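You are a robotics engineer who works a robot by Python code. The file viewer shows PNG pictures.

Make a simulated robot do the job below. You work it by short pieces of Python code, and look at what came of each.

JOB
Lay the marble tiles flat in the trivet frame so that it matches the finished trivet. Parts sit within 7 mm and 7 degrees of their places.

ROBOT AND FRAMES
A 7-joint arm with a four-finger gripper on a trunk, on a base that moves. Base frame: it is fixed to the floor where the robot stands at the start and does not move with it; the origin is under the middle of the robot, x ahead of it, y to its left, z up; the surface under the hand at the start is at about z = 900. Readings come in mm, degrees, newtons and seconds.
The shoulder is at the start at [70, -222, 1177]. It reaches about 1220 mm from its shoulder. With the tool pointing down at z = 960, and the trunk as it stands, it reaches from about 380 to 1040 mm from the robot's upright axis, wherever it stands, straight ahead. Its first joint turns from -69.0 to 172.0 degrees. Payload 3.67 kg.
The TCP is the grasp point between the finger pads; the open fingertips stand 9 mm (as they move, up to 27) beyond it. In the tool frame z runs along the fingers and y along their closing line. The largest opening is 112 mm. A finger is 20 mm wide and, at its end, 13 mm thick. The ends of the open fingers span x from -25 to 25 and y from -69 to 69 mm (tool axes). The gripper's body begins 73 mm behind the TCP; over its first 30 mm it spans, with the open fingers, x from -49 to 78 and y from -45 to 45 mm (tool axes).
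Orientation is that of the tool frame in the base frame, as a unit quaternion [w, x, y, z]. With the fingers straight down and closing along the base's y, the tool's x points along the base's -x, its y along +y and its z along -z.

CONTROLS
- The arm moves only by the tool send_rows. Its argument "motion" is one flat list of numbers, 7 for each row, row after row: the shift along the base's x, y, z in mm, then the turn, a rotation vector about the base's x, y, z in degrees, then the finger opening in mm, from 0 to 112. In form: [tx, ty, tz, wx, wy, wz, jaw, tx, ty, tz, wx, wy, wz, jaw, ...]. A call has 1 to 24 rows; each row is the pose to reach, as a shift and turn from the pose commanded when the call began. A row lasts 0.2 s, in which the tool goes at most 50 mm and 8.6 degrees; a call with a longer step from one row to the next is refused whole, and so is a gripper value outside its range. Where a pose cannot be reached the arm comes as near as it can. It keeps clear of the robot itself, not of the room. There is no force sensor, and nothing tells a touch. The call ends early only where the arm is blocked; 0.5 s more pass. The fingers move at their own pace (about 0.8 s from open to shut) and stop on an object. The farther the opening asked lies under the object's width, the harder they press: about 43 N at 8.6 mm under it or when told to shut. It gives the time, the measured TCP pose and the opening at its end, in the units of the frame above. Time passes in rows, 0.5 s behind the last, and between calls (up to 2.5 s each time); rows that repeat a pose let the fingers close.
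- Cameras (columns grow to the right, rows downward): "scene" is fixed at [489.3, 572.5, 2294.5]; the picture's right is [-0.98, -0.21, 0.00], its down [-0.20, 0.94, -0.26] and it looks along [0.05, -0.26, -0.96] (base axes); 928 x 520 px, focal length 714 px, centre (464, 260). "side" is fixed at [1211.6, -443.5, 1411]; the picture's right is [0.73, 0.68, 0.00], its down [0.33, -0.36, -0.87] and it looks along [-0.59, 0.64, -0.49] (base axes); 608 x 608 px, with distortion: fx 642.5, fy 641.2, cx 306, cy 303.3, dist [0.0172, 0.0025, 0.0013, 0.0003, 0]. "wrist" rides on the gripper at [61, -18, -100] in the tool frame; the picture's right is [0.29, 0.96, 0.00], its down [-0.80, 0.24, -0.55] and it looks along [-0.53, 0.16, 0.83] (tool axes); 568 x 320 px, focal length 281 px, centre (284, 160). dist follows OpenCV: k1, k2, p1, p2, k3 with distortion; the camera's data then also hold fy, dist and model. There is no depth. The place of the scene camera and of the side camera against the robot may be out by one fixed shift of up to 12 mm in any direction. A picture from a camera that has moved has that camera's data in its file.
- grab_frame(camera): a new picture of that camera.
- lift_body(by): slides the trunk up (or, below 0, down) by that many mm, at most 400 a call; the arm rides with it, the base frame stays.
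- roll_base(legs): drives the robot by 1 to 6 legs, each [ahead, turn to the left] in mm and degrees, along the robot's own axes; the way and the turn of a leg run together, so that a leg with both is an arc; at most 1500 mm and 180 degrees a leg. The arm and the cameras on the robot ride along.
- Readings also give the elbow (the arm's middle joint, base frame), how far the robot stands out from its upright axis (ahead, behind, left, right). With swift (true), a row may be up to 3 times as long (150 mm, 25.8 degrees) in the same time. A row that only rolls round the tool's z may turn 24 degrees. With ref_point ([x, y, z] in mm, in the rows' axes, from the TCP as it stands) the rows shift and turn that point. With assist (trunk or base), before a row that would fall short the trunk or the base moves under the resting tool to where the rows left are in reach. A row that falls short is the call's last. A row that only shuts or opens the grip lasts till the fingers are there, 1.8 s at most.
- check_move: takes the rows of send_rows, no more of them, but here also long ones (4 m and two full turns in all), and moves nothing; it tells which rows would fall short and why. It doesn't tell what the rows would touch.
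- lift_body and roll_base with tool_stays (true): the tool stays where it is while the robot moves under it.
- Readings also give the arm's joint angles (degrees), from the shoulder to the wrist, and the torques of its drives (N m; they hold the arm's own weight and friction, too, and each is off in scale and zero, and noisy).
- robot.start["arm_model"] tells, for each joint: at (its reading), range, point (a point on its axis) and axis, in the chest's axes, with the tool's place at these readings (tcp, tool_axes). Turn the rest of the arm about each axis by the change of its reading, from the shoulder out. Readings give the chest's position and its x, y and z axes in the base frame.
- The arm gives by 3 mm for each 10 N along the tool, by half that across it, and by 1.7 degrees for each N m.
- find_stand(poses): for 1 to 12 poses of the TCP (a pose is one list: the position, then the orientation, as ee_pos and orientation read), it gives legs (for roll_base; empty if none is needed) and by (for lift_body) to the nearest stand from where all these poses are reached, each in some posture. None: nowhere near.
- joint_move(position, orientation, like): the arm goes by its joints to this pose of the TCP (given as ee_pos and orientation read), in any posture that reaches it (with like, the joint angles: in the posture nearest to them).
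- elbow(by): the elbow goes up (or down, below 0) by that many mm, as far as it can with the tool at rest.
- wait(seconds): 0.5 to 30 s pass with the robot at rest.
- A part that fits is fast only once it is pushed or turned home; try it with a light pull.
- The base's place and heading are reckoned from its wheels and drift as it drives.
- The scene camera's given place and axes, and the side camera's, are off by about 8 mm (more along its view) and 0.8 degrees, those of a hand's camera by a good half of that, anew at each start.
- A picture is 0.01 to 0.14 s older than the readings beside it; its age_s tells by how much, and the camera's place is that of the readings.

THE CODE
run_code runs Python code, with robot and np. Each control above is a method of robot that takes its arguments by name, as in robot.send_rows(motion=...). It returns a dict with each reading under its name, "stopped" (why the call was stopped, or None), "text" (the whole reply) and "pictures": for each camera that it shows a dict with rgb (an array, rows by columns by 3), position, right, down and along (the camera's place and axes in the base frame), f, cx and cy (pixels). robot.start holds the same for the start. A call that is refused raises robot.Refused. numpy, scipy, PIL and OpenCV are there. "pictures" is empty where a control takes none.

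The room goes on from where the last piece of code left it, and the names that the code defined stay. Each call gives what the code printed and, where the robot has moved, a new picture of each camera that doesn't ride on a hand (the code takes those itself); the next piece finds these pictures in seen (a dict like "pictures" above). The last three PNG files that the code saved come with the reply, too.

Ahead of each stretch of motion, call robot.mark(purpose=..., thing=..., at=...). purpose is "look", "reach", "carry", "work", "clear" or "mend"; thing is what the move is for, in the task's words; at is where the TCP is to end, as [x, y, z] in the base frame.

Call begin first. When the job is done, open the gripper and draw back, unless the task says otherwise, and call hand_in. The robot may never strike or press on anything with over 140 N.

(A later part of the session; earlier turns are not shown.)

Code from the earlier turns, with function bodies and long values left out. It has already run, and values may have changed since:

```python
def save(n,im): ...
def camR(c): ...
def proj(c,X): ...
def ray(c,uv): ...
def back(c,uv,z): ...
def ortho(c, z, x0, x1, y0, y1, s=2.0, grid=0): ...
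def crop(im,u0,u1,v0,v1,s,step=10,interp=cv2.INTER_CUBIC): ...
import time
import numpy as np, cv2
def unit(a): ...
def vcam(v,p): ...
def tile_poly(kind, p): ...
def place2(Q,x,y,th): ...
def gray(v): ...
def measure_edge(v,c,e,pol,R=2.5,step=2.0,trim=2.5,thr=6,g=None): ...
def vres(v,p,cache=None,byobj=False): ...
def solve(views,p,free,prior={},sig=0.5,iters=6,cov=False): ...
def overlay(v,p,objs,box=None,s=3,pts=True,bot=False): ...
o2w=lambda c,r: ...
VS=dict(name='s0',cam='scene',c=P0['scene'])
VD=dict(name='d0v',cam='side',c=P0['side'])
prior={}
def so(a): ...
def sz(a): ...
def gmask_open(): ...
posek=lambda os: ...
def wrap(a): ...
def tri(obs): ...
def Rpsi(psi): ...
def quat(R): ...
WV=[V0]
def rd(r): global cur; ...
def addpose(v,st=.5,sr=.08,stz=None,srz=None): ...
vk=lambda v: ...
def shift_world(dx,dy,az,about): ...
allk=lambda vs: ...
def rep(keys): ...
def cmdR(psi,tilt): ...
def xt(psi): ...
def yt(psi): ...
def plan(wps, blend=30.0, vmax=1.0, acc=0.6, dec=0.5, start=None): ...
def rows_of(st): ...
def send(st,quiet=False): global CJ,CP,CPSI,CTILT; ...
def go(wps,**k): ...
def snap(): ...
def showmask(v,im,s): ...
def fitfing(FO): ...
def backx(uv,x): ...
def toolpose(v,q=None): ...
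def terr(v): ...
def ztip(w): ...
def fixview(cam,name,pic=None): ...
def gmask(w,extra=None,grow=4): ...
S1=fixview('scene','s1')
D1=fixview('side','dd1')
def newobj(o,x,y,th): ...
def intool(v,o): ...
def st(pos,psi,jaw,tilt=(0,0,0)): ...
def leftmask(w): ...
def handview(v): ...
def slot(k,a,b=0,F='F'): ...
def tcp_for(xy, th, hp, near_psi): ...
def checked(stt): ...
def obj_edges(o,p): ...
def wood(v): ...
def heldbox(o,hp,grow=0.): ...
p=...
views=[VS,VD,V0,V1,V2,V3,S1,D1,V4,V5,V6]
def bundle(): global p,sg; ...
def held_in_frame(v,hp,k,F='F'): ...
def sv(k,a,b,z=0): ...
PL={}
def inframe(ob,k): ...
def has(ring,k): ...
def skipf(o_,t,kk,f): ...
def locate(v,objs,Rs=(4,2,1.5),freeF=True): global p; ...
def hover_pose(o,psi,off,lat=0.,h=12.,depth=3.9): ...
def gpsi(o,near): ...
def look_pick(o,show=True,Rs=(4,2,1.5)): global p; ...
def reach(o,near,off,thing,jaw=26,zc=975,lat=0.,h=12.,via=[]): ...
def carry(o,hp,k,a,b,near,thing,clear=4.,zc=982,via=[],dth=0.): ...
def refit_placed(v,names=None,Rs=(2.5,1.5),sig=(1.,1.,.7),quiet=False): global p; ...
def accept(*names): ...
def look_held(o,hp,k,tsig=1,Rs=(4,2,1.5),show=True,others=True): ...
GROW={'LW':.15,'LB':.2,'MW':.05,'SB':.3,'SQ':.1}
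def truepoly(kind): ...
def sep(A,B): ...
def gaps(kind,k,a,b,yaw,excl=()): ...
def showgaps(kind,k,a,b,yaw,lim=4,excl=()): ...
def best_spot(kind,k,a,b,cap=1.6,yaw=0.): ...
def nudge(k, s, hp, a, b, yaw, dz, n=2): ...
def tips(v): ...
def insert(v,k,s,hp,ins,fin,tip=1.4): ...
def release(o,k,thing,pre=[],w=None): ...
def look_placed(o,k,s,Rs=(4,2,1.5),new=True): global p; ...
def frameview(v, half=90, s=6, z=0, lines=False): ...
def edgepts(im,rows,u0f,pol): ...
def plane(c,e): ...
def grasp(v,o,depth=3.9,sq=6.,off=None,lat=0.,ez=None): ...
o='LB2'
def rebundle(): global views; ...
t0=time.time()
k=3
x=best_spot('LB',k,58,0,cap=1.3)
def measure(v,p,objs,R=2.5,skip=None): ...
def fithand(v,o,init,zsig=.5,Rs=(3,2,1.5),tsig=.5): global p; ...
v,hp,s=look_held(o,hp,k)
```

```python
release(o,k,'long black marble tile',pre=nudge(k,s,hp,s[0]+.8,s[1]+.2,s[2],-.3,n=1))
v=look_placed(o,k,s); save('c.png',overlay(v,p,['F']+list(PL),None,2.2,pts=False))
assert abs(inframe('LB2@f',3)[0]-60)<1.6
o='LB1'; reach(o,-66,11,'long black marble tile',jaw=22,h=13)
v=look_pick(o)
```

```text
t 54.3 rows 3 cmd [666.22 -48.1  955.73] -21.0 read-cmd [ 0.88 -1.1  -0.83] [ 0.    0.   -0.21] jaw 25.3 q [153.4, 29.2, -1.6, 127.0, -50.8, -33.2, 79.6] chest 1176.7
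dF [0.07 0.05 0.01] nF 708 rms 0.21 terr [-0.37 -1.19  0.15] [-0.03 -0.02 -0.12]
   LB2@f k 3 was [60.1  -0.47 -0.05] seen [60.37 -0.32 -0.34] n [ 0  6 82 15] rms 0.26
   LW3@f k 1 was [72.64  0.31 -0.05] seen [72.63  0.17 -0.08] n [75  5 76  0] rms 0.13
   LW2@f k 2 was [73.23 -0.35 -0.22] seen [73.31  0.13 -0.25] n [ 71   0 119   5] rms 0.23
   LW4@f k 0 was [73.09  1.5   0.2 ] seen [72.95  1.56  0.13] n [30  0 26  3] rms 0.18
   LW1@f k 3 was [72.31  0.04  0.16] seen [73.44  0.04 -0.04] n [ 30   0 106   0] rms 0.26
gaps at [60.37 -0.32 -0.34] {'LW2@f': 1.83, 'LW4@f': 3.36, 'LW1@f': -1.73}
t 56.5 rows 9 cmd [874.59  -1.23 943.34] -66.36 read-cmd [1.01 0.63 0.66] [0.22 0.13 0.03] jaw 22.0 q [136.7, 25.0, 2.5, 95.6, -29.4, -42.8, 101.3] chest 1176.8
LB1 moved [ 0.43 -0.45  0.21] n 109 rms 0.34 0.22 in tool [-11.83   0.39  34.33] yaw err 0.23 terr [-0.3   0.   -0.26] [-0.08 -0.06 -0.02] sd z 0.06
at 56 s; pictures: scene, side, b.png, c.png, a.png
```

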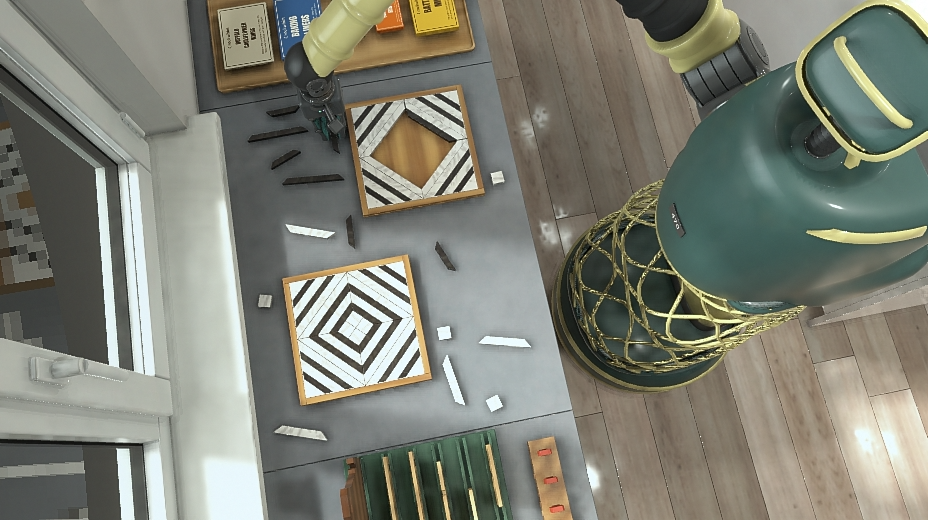

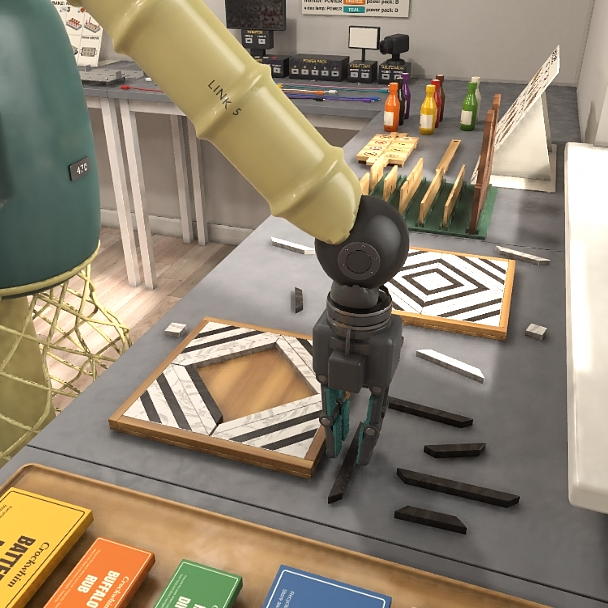

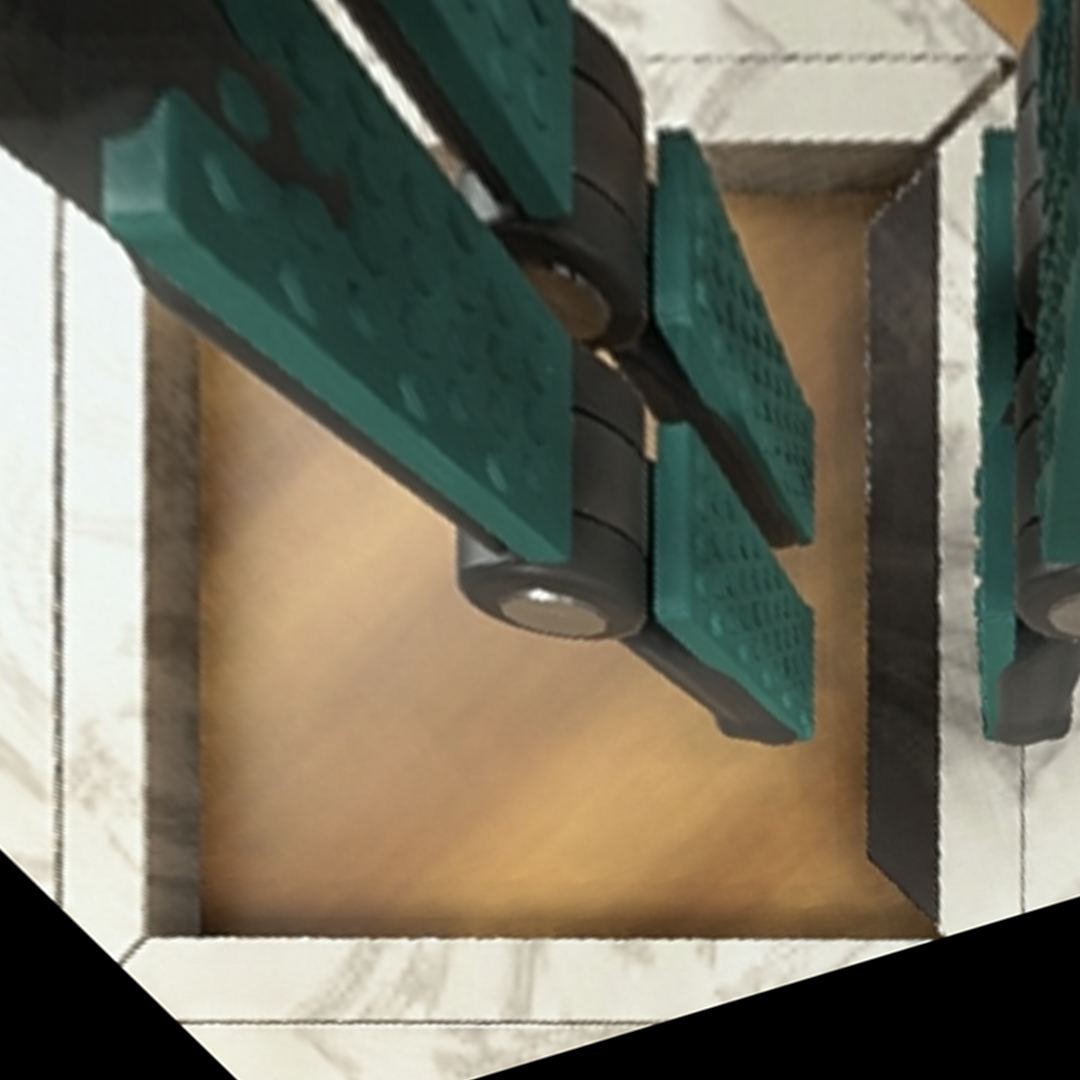

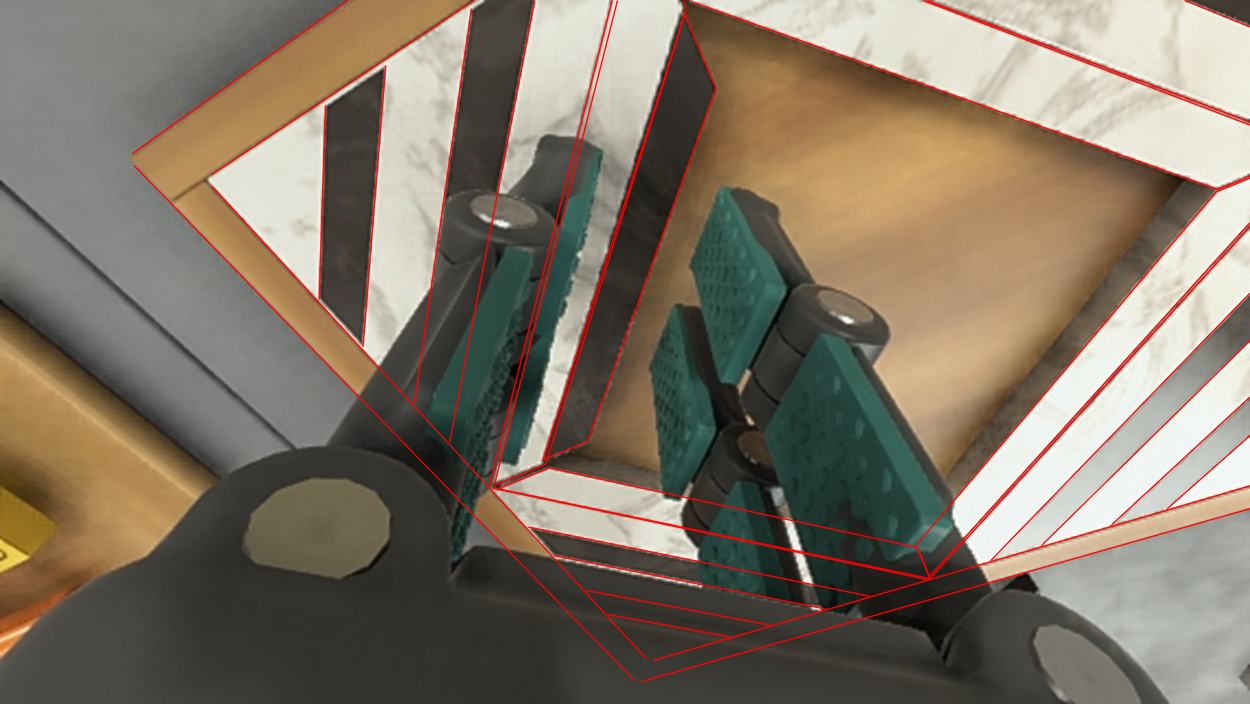

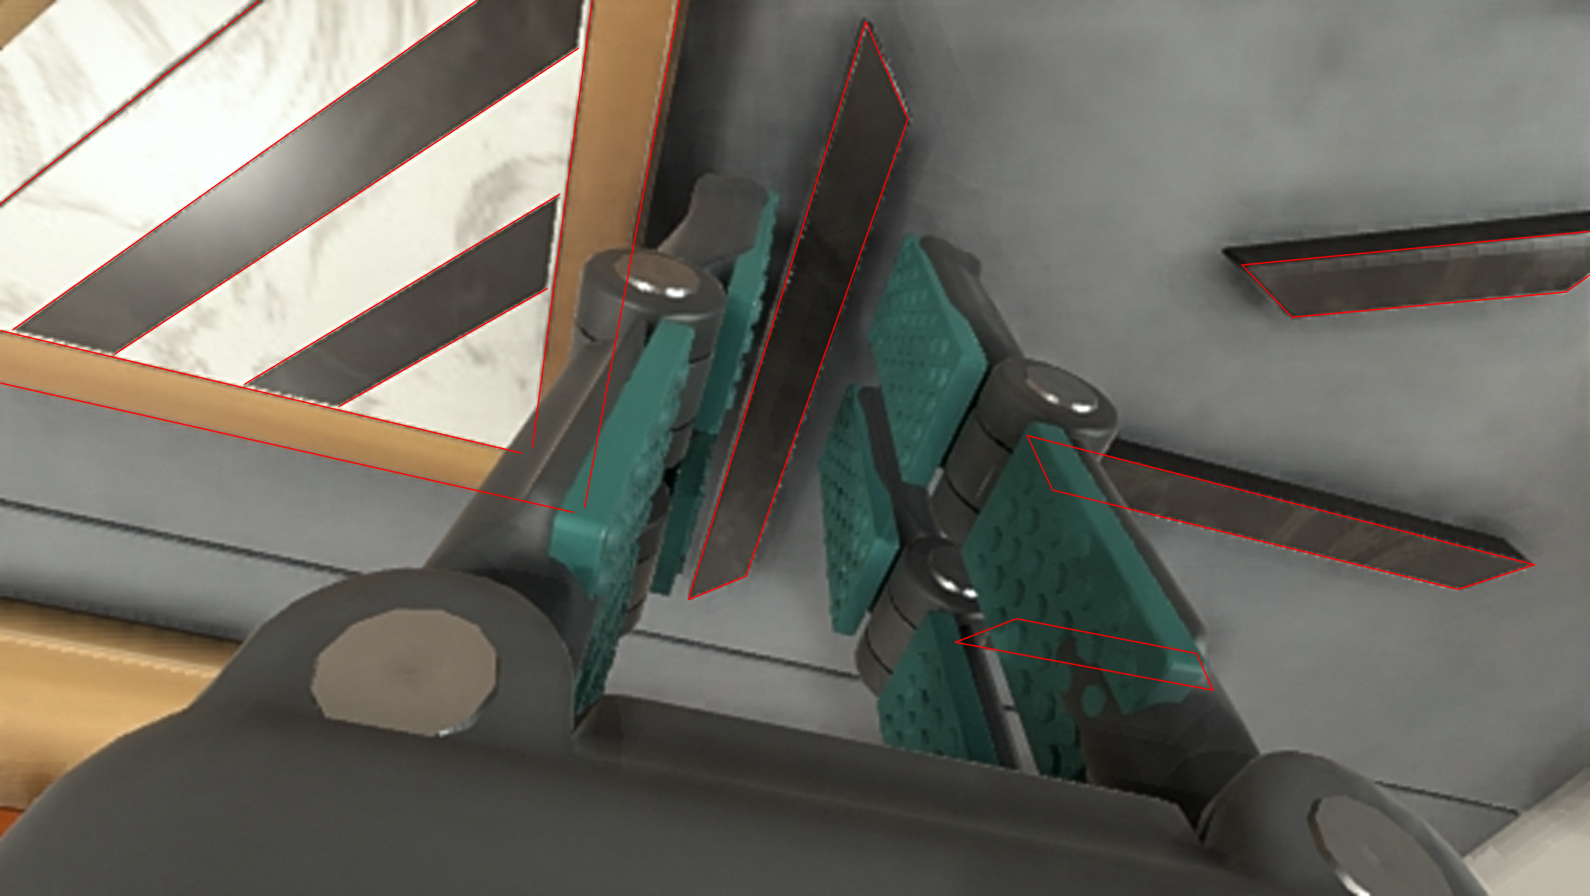

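```python
accept('LW1@f'); CONT={'LW':73.45,'LB':60.4,'MW':46.85,'SB':33.3}
def pick_carry(v,o,k,near,thing,off,cap=1.5,a0=None,b0=0.,**kw):
    x=best_spot(o[:2],k,a0 or CONT[o[:2]]-2,b0,cap=cap)
    hp=grasp(v,o,off=off,depth=4.1)
    carry(o,hp,k,x[0],x[1],near,thing,clear=3.5,**kw)
    v,hp,s=look_held(o,hp,k); showgaps(o[:2],k,*s[:3]); return v,hp,s,x
k=0; v,hp,s,x=pick_carry(v,o,k,69,'long black marble tile',11.5)
```

```text
gaps at [58.58 -0.16  0.2 ] {'LW3@f': 1.41, 'LW4@f': 1.41, 'LW1@f': 2.04, 'LB2@f': 1.37}
t 57.8 rows 4 cmd [875.08  -1.38 930.44] -66.13 read-cmd [ 0.22 -1.12  0.06] [-0.03  0.16 -0.2 ] jaw 12.0 q [135.6, 24.7, 2.3, 95.4, -29.3, -41.9, 101.3] chest 1176.7
t 62.2 rows 20 cmd [749.24 -27.98 951.53] 68.96 read-cmd [ 1.36 -1.82 -0.03] [-0.13  0.19 -0.3 ] jaw 12.0 q [143.1, 47.6, 17.5, 115.1, -66.6, -54.4, -2.5] chest 1176.5
in hand x,y,th,ztop,roll,pitch [ 11.38  -0.29 -90.08 -21.9    0.03   0.27] rms 0.54 [36  8 87 17]
dF [-0.43 -0.27  0.01] nF 753 rms 0.28 terr [-0.28 -1.49  0.3 ] [-0.08  0.13 -0.27]
HELD a,b,yaw,top,lean a,lean b [59.1  -1.64 -0.35 12.88  0.12  0.39] tips over frame 8.69
   LW3@f k 1 was [72.64  0.31 -0.05] seen [72.52  0.31 -0.09] n [19  0 11  0] rms 0.18
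   LW2@f k 2 was [73.23 -0.35 -0.22] seen [72.97 -0.18 -0.19] n [74  5 78  0] rms 0.2
   LW4@f k 0 was [73.09  1.5   0.2 ] seen [72.96  1.5   0.22] n [31  0 30  0] rms 0.38
   LW1@f k 3 was [73.44  0.04 -0.04] seen [73.59  0.45 -0.19] n [ 74   0 124   5] rms 0.3
   LB2@f k 3 was [60.37 -0.32 -0.34] seen [59.96 -0.32 -0.19] n [ 0  0 89  0] rms 0.21
gaps at [59.1  -1.64 -0.35] {'LW3@f': 2.94, 'LW4@f': 0.29, 'LW1@f': 0.51, 'LB2@f': 0.37}
at 62 s; pictures: scene, side, a.png, b.png
```

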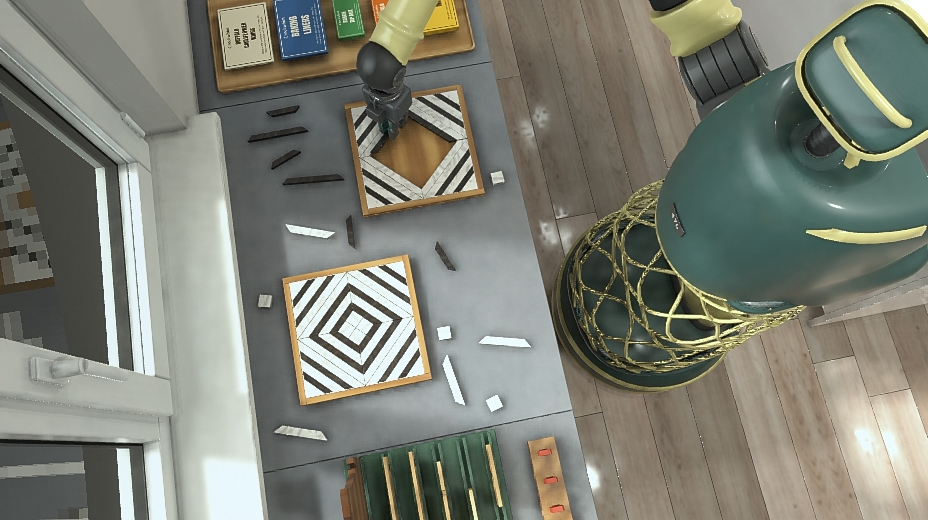

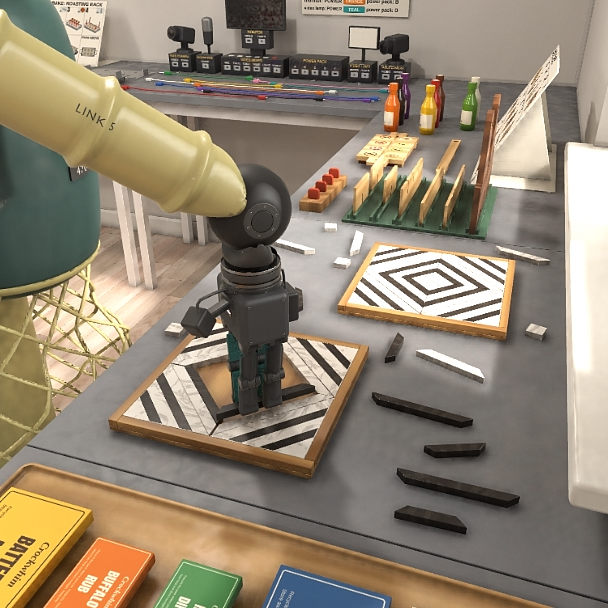

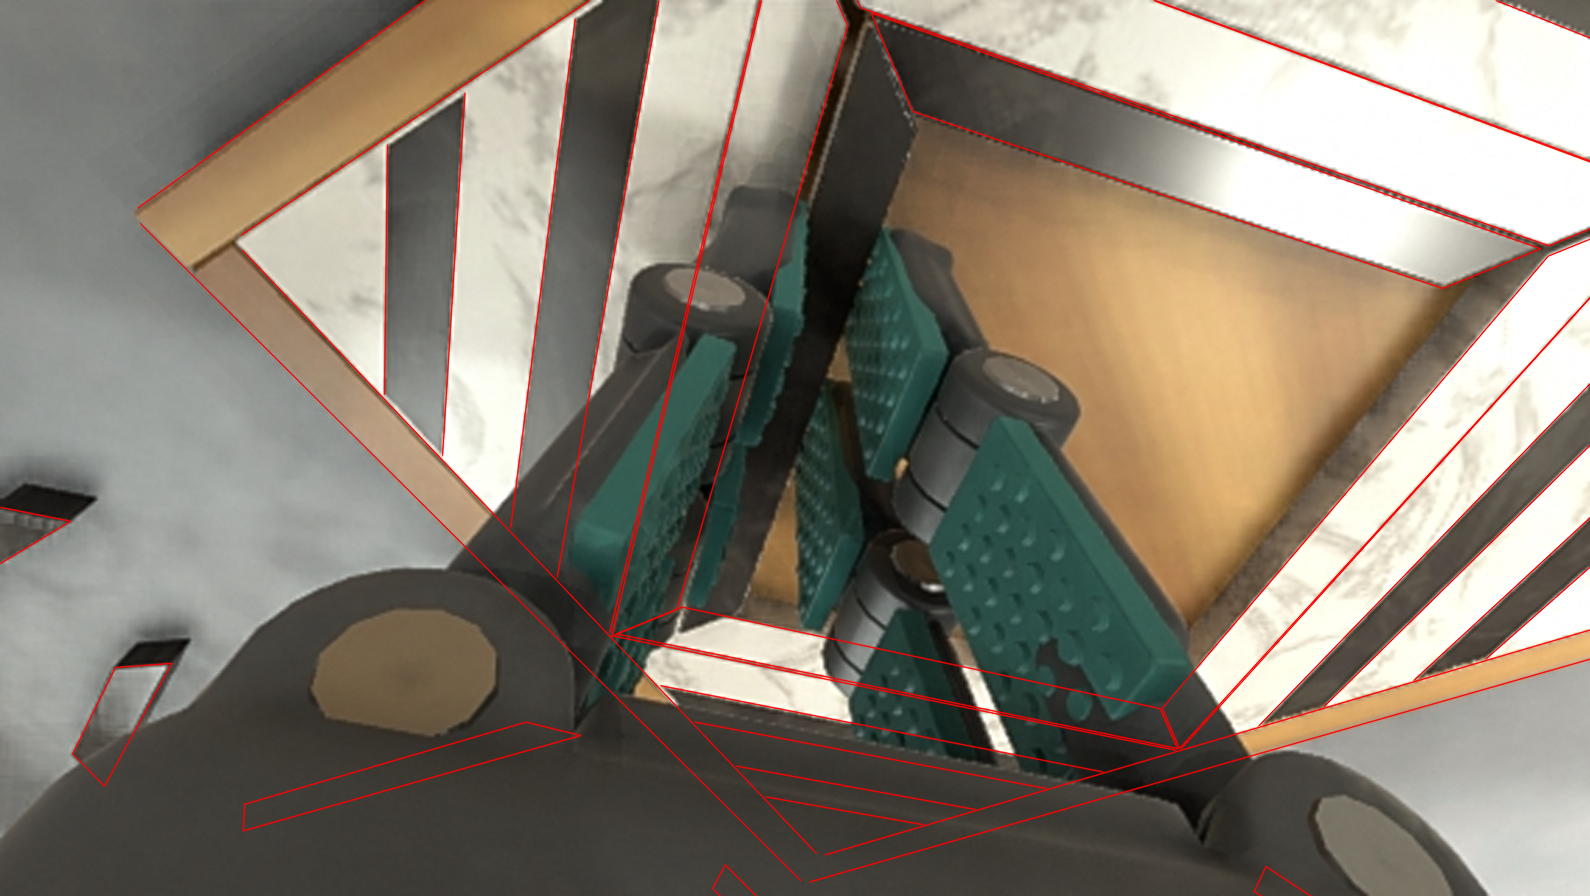

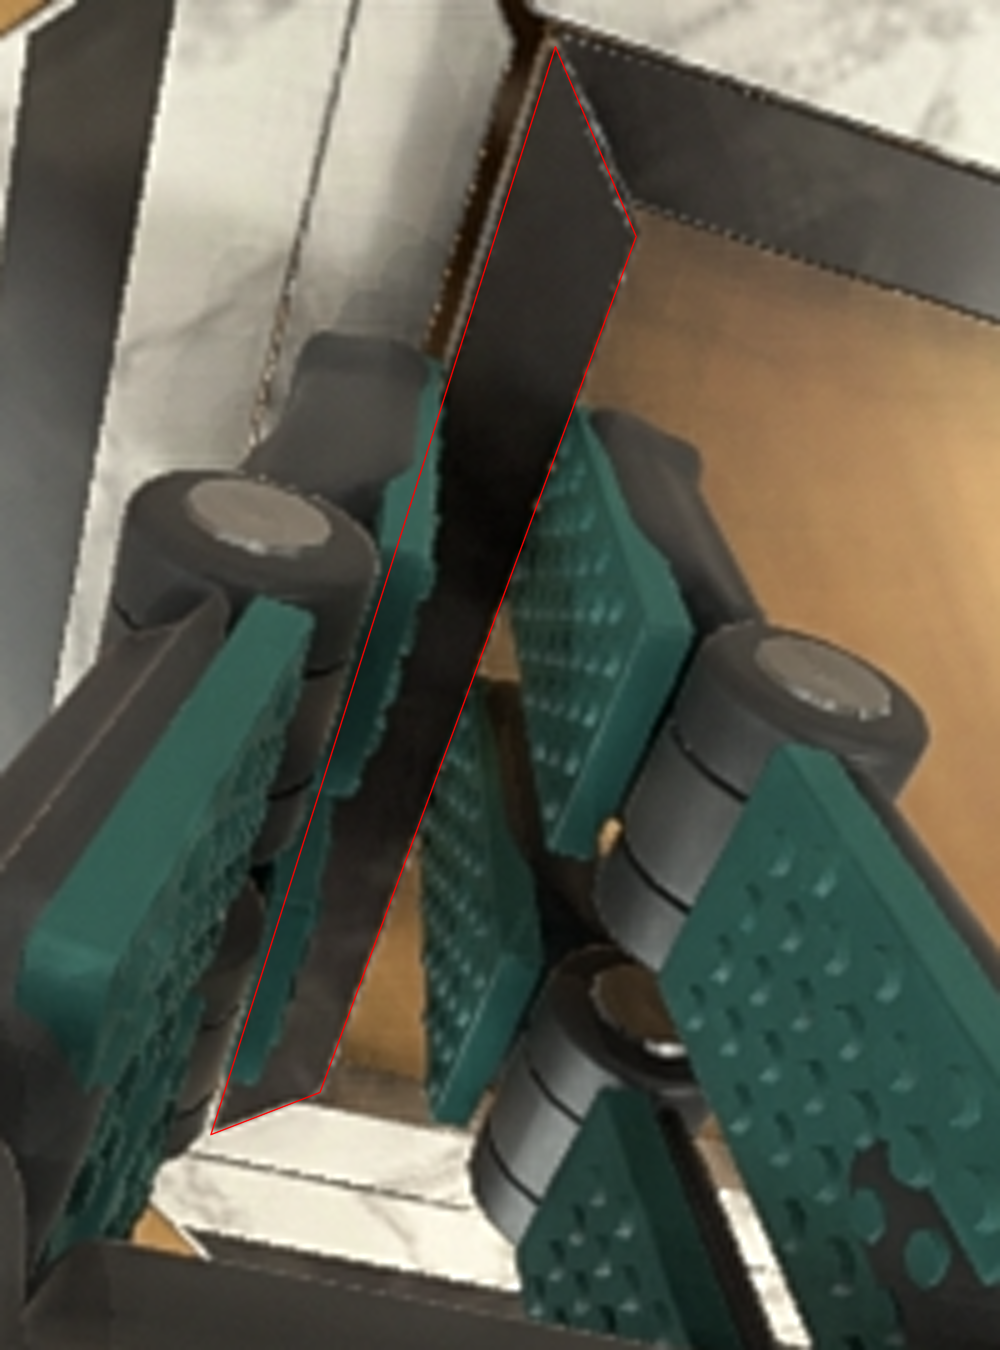

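```python
def insert(v,k,s,hp,ins,fin,tip=.8,gain=.85):
    dz=-(tips(v)-tip); bot=s[3]-p['t']
    ins=np.array(s[:3])+gain*(np.array(ins)-s[:3])
    r0=nudge(k,s,hp,*ins,-max(bot-1.8,0),n=1); r1=nudge(k,s,hp,*ins,-min(bot+3.,-dz),n=1); r2=nudge(k,s,hp,*fin,dz,n=1)[0]
    n=max(1,int(np.ceil(np.linalg.norm((r2-r1[0])[:2])/2.)))
    return r0+r1+[r1[0]+(r2-r1[0])*(i+1)/n for i in range(n)]
def lay(v,o,k,s,hp,ins,fin,thing,lo=None):
    send(insert(v,k,s,hp,ins,fin))
    v,hp2,s=look_held(o,hp,k,others=False)
    ok=s[3]<7.2 and abs(hp2[3]-hp[3])<.8 and abs(hp2[5]-hp[5])<1 and tips(v)<2.6 and abs(s[0]-fin[0])<(lo or 2.0)
    if not ok: globals().update(v=v,hp=hp2,s=s); raise RuntimeError('not seated')
    release(o,k,thing)
    v=look_placed(o,k,s); save('c.png',overlay(v,p,['F']+list(PL),None,2.2,pts=False))
    a=inframe(o+'@f',k)
    if np.abs(a-s[:3]).max()>1.8: raise RuntimeError('moved on release')
    return v
v=lay(v,o,k,s,hp,(58.6,-.2,.05),(61.2,-.3,0),'long black marble tile'); accept('LW4@f')
o='LB3'; reach(o,18,11.5,'long black marble tile',jaw=24)
v=look_pick(o); print(cur['elbow'])
```

```text
t 63.2 rows 4 cmd [751.75 -27.51 943.64] 69.31 read-cmd [-0.95 -0.69  0.96] [-0.07  0.09 -0.08] jaw 12.0 q [142.3, 47.4, 17.5, 114.9, -66.9, -53.6, -2.9] chest 1176.5
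in hand x,y,th,ztop,roll,pitch [ 11.96  -0.29 -90.04 -21.89   0.03   0.68] rms 0.52 [35  7 87 12]
dF [-0.54 -0.24  0.01] nF 712 rms 0.3 terr [-1.86 -0.6   1.21] [ 0.02  0.09 -0.14]
HELD a,b,yaw,top,lean a,lean b [59.37  0.59  0.17  5.93  0.11  0.7 ] tips over frame 1.72
t 64.6 rows 3 cmd [751.75 -27.51 955.64] 69.31 read-cmd [-1.45 -1.89 -0.34] [ 0.    0.   -0.08] jaw 25.0 q [143.6, 47.5, 17.4, 115.0, -66.2, -54.4, -3.4] chest 1176.5
dF [-0.33 -0.1  -0.01] nF 725 rms 0.3 terr [-1.59 -1.28  0.7 ] [ 0.1  -0.02 -0.12]
   LB1@f k 0 was [59.37  0.59  0.17] seen [58.09 -0.27 -0.4 ] n [ 0  3 82  0] rms 0.17
   LW3@f k 1 was [72.64  0.31 -0.05] seen [72.78  0.31  0.05] n [30  0 27  0] rms 0.14
   LW2@f k 2 was [73.23 -0.35 -0.22] seen [73.   -0.18 -0.1 ] n [62  7 74  0] rms 0.15
   LW4@f k 0 was [73.09  1.5   0.2 ] seen [72.49  1.51 -0.32] n [30  0 95  0] rms 0.21
   LW1@f k 3 was [73.44  0.04 -0.04] seen [73.54  0.4  -0.18] n [ 72   0 117   7] rms 0.25
   LB2@f k 3 was [60.37 -0.32 -0.34] seen [59.9  -0.32 -0.19] n [ 0  0 93  0] rms 0.2
gaps at [58.09 -0.27 -0.4 ] {'LW3@f': 1.58, 'LW4@f': 1.23, 'LW1@f': 1.86, 'LB2@f': 0.57}
t 66.7 rows 9 cmd [874.64 110.15 942.34] 18.23 read-cmd [ 0.16 -1.05  1.26] [-0.28  0.3  -0.04] jaw 25.0 q [128.2, 28.9, 22.7, 89.9, -47.0, -52.8, 35.2] chest 1176.8
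LB3 moved [-0.67  0.44  0.29] n 140 rms 0.28 0.32 in tool [-11.9    0.49  33.62] yaw err 0.23 terr [-0.78 -0.19  0.11] [-0.3   0.2   0.05] sd z 0.04
[618.6, -190.8, 1436.9]
at 67 s; pictures: scene, side, b.png, c.png, a.png
```

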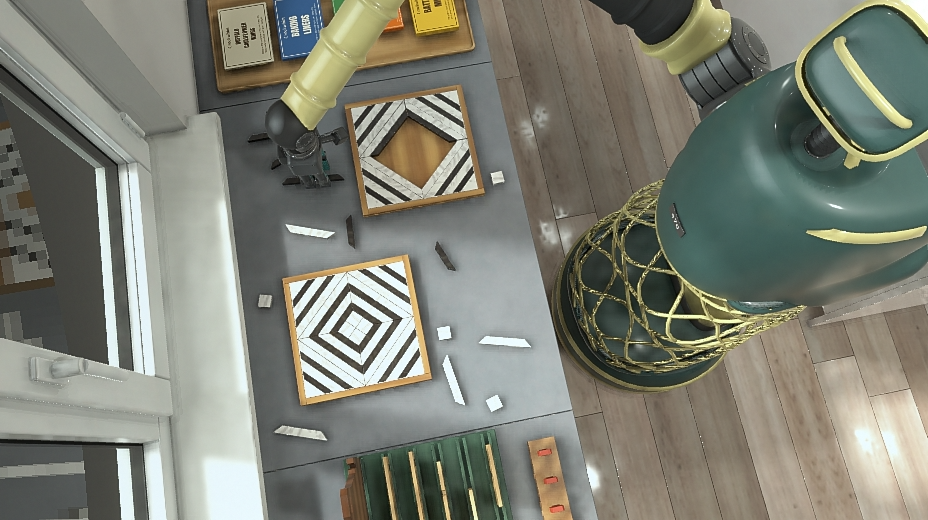

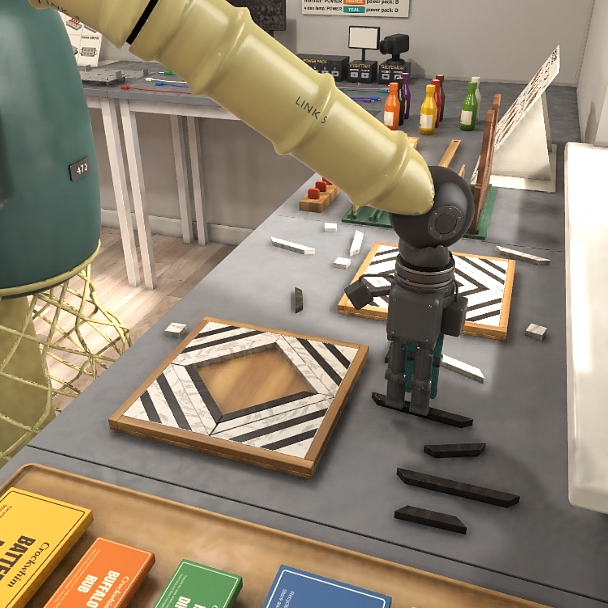

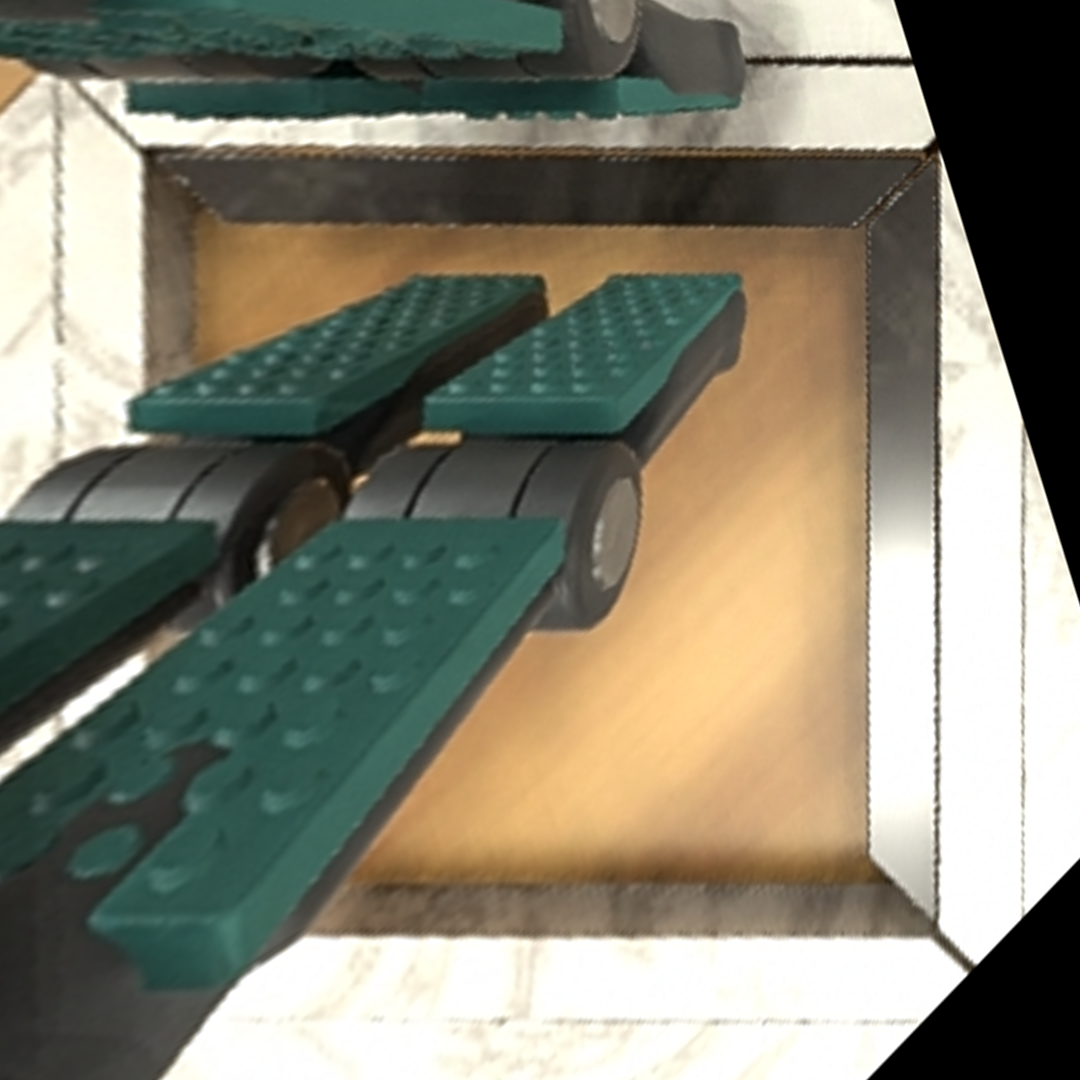

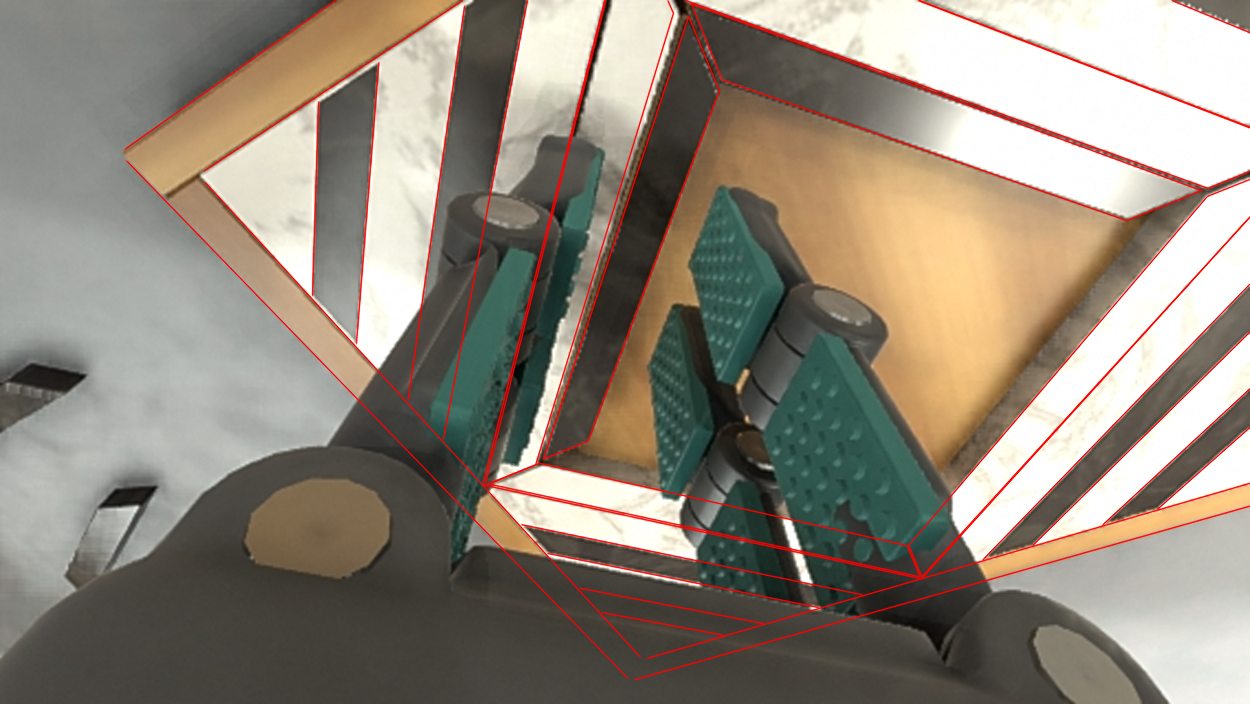

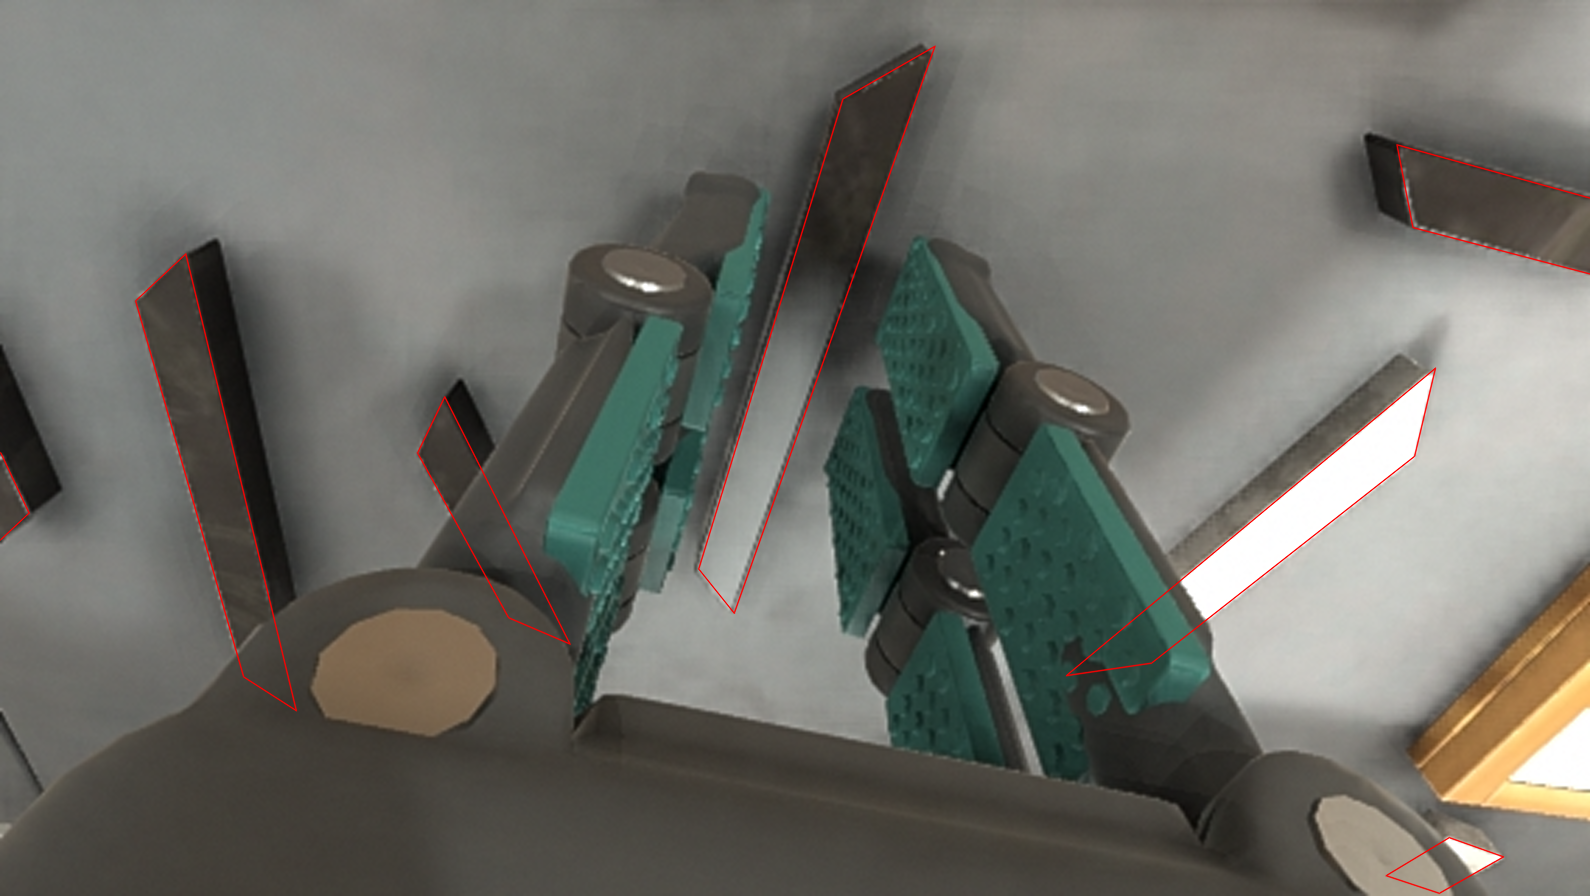

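```python
newobj('LB1@f',*slot(0,58.3,-.3)[0],p['F.th']-.4); newobj('LB2@f',*slot(3,60.15,-.3)[0],p['F.th']+270-.25)
k=1; v,hp,s,x=pick_carry(v,o,k,-21,'long black marble tile',11.5)
```

```text
gaps at [58.8   0.93 -0.05] {'LW3@f': 0.74, 'LW2@f': 0.74, 'LW4@f': 2.46, 'LB1@f': 0.7}
t 68.5 rows 4 cmd [874.87 110.75 930.41] 18.46 read-cmd [-0.07  0.05  0.49] [-0.17 -0.38 -0.28] jaw 12.2 q [127.6, 28.7, 22.2, 90.2, -47.3, -51.3, 35.5] chest 1176.8
t 70.9 rows 9 cmd [708.27  63.28 951.53] -21.04 read-cmd [ 0.03 -0.78  1.07] [ 0.09 -0.13 -0.27] jaw 12.2 q [144.4, 22.0, 8.6, 117.0, -42.3, -35.3, 80.2] chest 1177.7
in hand x,y,th,ztop,roll,pitch [ 11.31  -0.27  89.74 -21.81   0.    -0.43] rms 0.51 [99 15 13  8]
dF [ 0.11  0.19 -0.01] nF 447 rms 0.26 terr [-1.12 -0.73  1.31] [-0.04 -0.21 -0.23]
HELD a,b,yaw,top,lean a,lean b [57.6   1.9  -0.49 14.04 -0.04  0.64] tips over frame 9.69
   LW3@f k 1 was [72.64  0.31 -0.05] seen [72.94  1.02  0.11] n [50 10  0  7] rms 0.36
   LW2@f k 2 was [73.23 -0.35 -0.22] seen [73.58  0.13 -0.03] n [ 0  0 13  8] rms 0.19
   LW4@f k 0 was [72.49  1.51 -0.32] seen [72.05  1.59 -0.27] n [45  7 33  9] rms 0.17
   LW1@f k 3 was [73.44  0.04 -0.04] seen [73.52 -0.24  0.17] n [60  9 85  0] rms 0.32
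   LB2@f k 3 was [60.15 -0.3  -0.25] seen [60.2 -0.3 -0.1] n [ 0  0 74  0] rms 0.1
   LB1@f k 0 was [58.3 -0.3 -0.4] seen [57.99 -0.3  -0.44] n [ 0  0 31  0] rms 0.09
gaps at [57.6   1.9  -0.49] {'LW3@f': 1.45, 'LW2@f': -0.17, 'LW4@f': 3.38, 'LB1@f': 0.25}
at 71 s; pictures: scene, side, a.png, b.png
```

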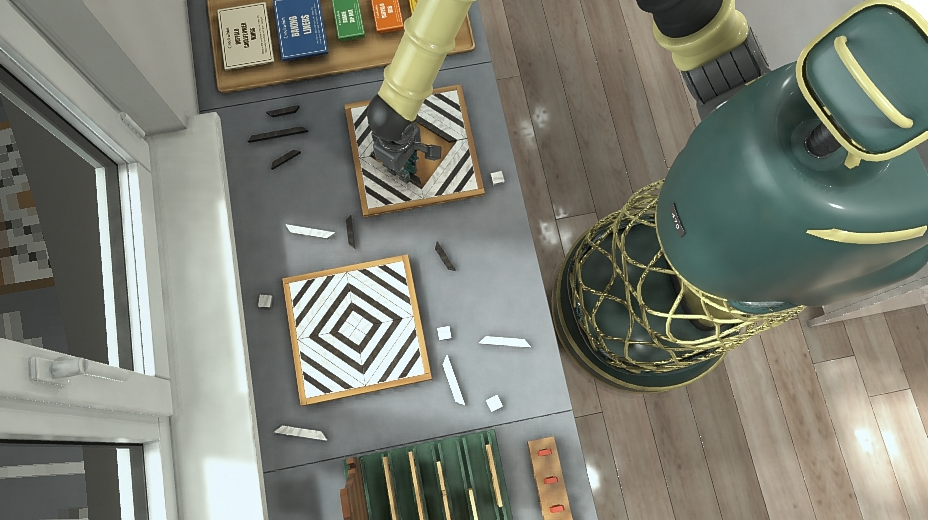

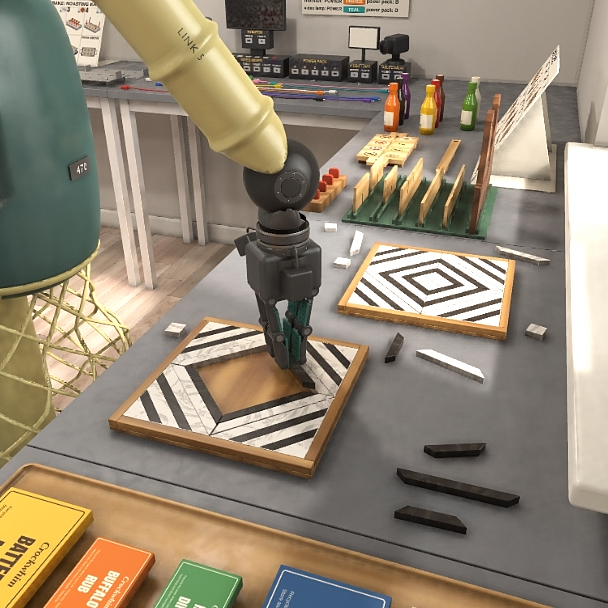

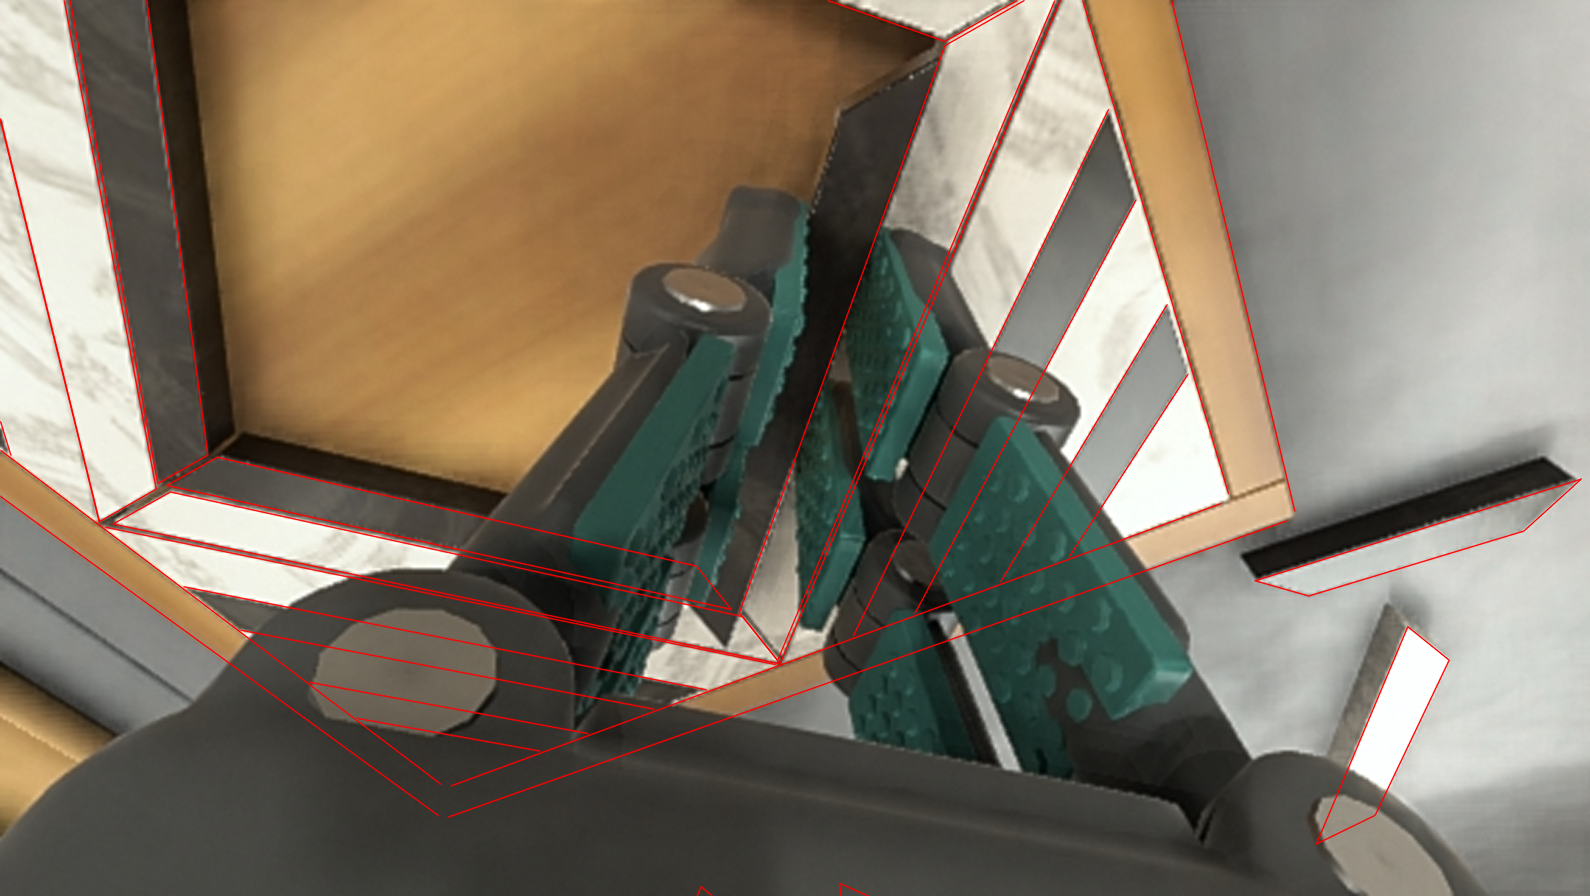

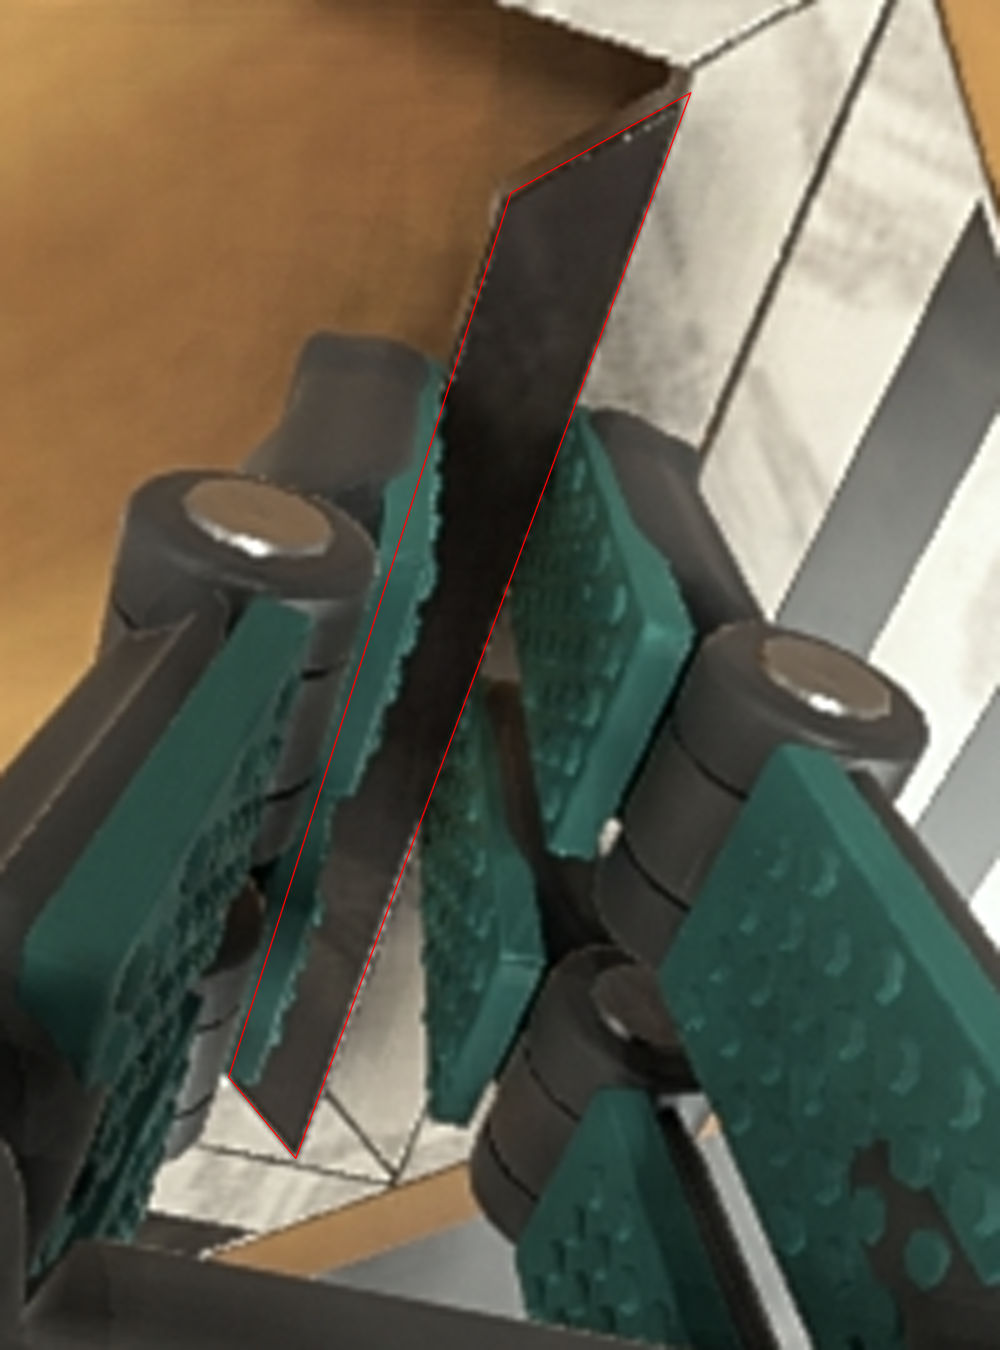

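```python
def setrel(q,a,b,y): xy,th=slot(PL[q],a,b); newobj(q,*xy,th+y)
setrel('LW3@f',72.8,.6,0); setrel('LW2@f',73.3,-.1,-.15); setrel('LW4@f',72.3,1.5,-.3); setrel('LB1@f',58.15,-.3,-.42)
x=best_spot('LB',k,58.8,.9)
tgt=s[:3]+.85*(x-s[:3])
send(nudge(k,s,hp,*tgt,-3.4))
v,hp,s=look_held(o,hp,k); showgaps('LB',k,*s[:3])
```

```text
gaps at [58.89  1.02  0.  ] {'LW3@f': 0.81, 'LW2@f': 0.8, 'LW4@f': 2.33, 'LB1@f': 0.76}
t 71.8 rows 2 cmd [709.34  63.96 948.13] -20.63 read-cmd [ 0.16 -0.56  2.37] [ 0.23 -0.04 -0.11] jaw 12.2 q [143.8, 22.5, 9.0, 116.8, -43.2, -35.5, 80.4] chest 1177.3
in hand x,y,th,ztop,roll,pitch [ 11.28  -0.27  89.73 -21.67   0.    -0.4 ] rms 0.45 [100  13  11   8]
dF [ 0.01  0.13 -0.02] nF 444 rms 0.26 terr [-0.71 -0.85  1.07] [-0.03 -0.16 -0.09]
HELD a,b,yaw,top,lean a,lean b [58.76  0.77  0.07 10.53 -0.03  0.56] tips over frame 6.05
   LW3@f k 1 was [72.8  0.6  0. ] seen [72.98  0.97  0.11] n [51  8  0  6] rms 0.34
   LW2@f k 2 was [73.3  -0.1  -0.15] seen [73.52 -0.01 -0.01] n [ 0  0 10  6] rms 0.23
   LW4@f k 0 was [72.3  1.5 -0.3] seen [72.    1.52 -0.19] n [52  7 36  9] rms 0.15
   LW1@f k 3 was [73.44  0.04 -0.04] seen [73.56 -0.09  0.15] n [41  9 86  0] rms 0.33
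   LB2@f k 3 was [60.15 -0.3  -0.25] seen [60.19 -0.3  -0.06] n [ 0  0 73  0] rms 0.11
   LB1@f k 0 was [58.15 -0.3  -0.42] seen [57.98 -0.3  -0.41] n [ 0  0 33  0] rms 0.09
gaps at [58.76  0.77  0.07] {'LW3@f': 0.86, 'LW2@f': 1.04, 'LW4@f': 2.1, 'LB1@f': 0.54}
at 72 s; pictures: scene, side, a.png, b.png
```

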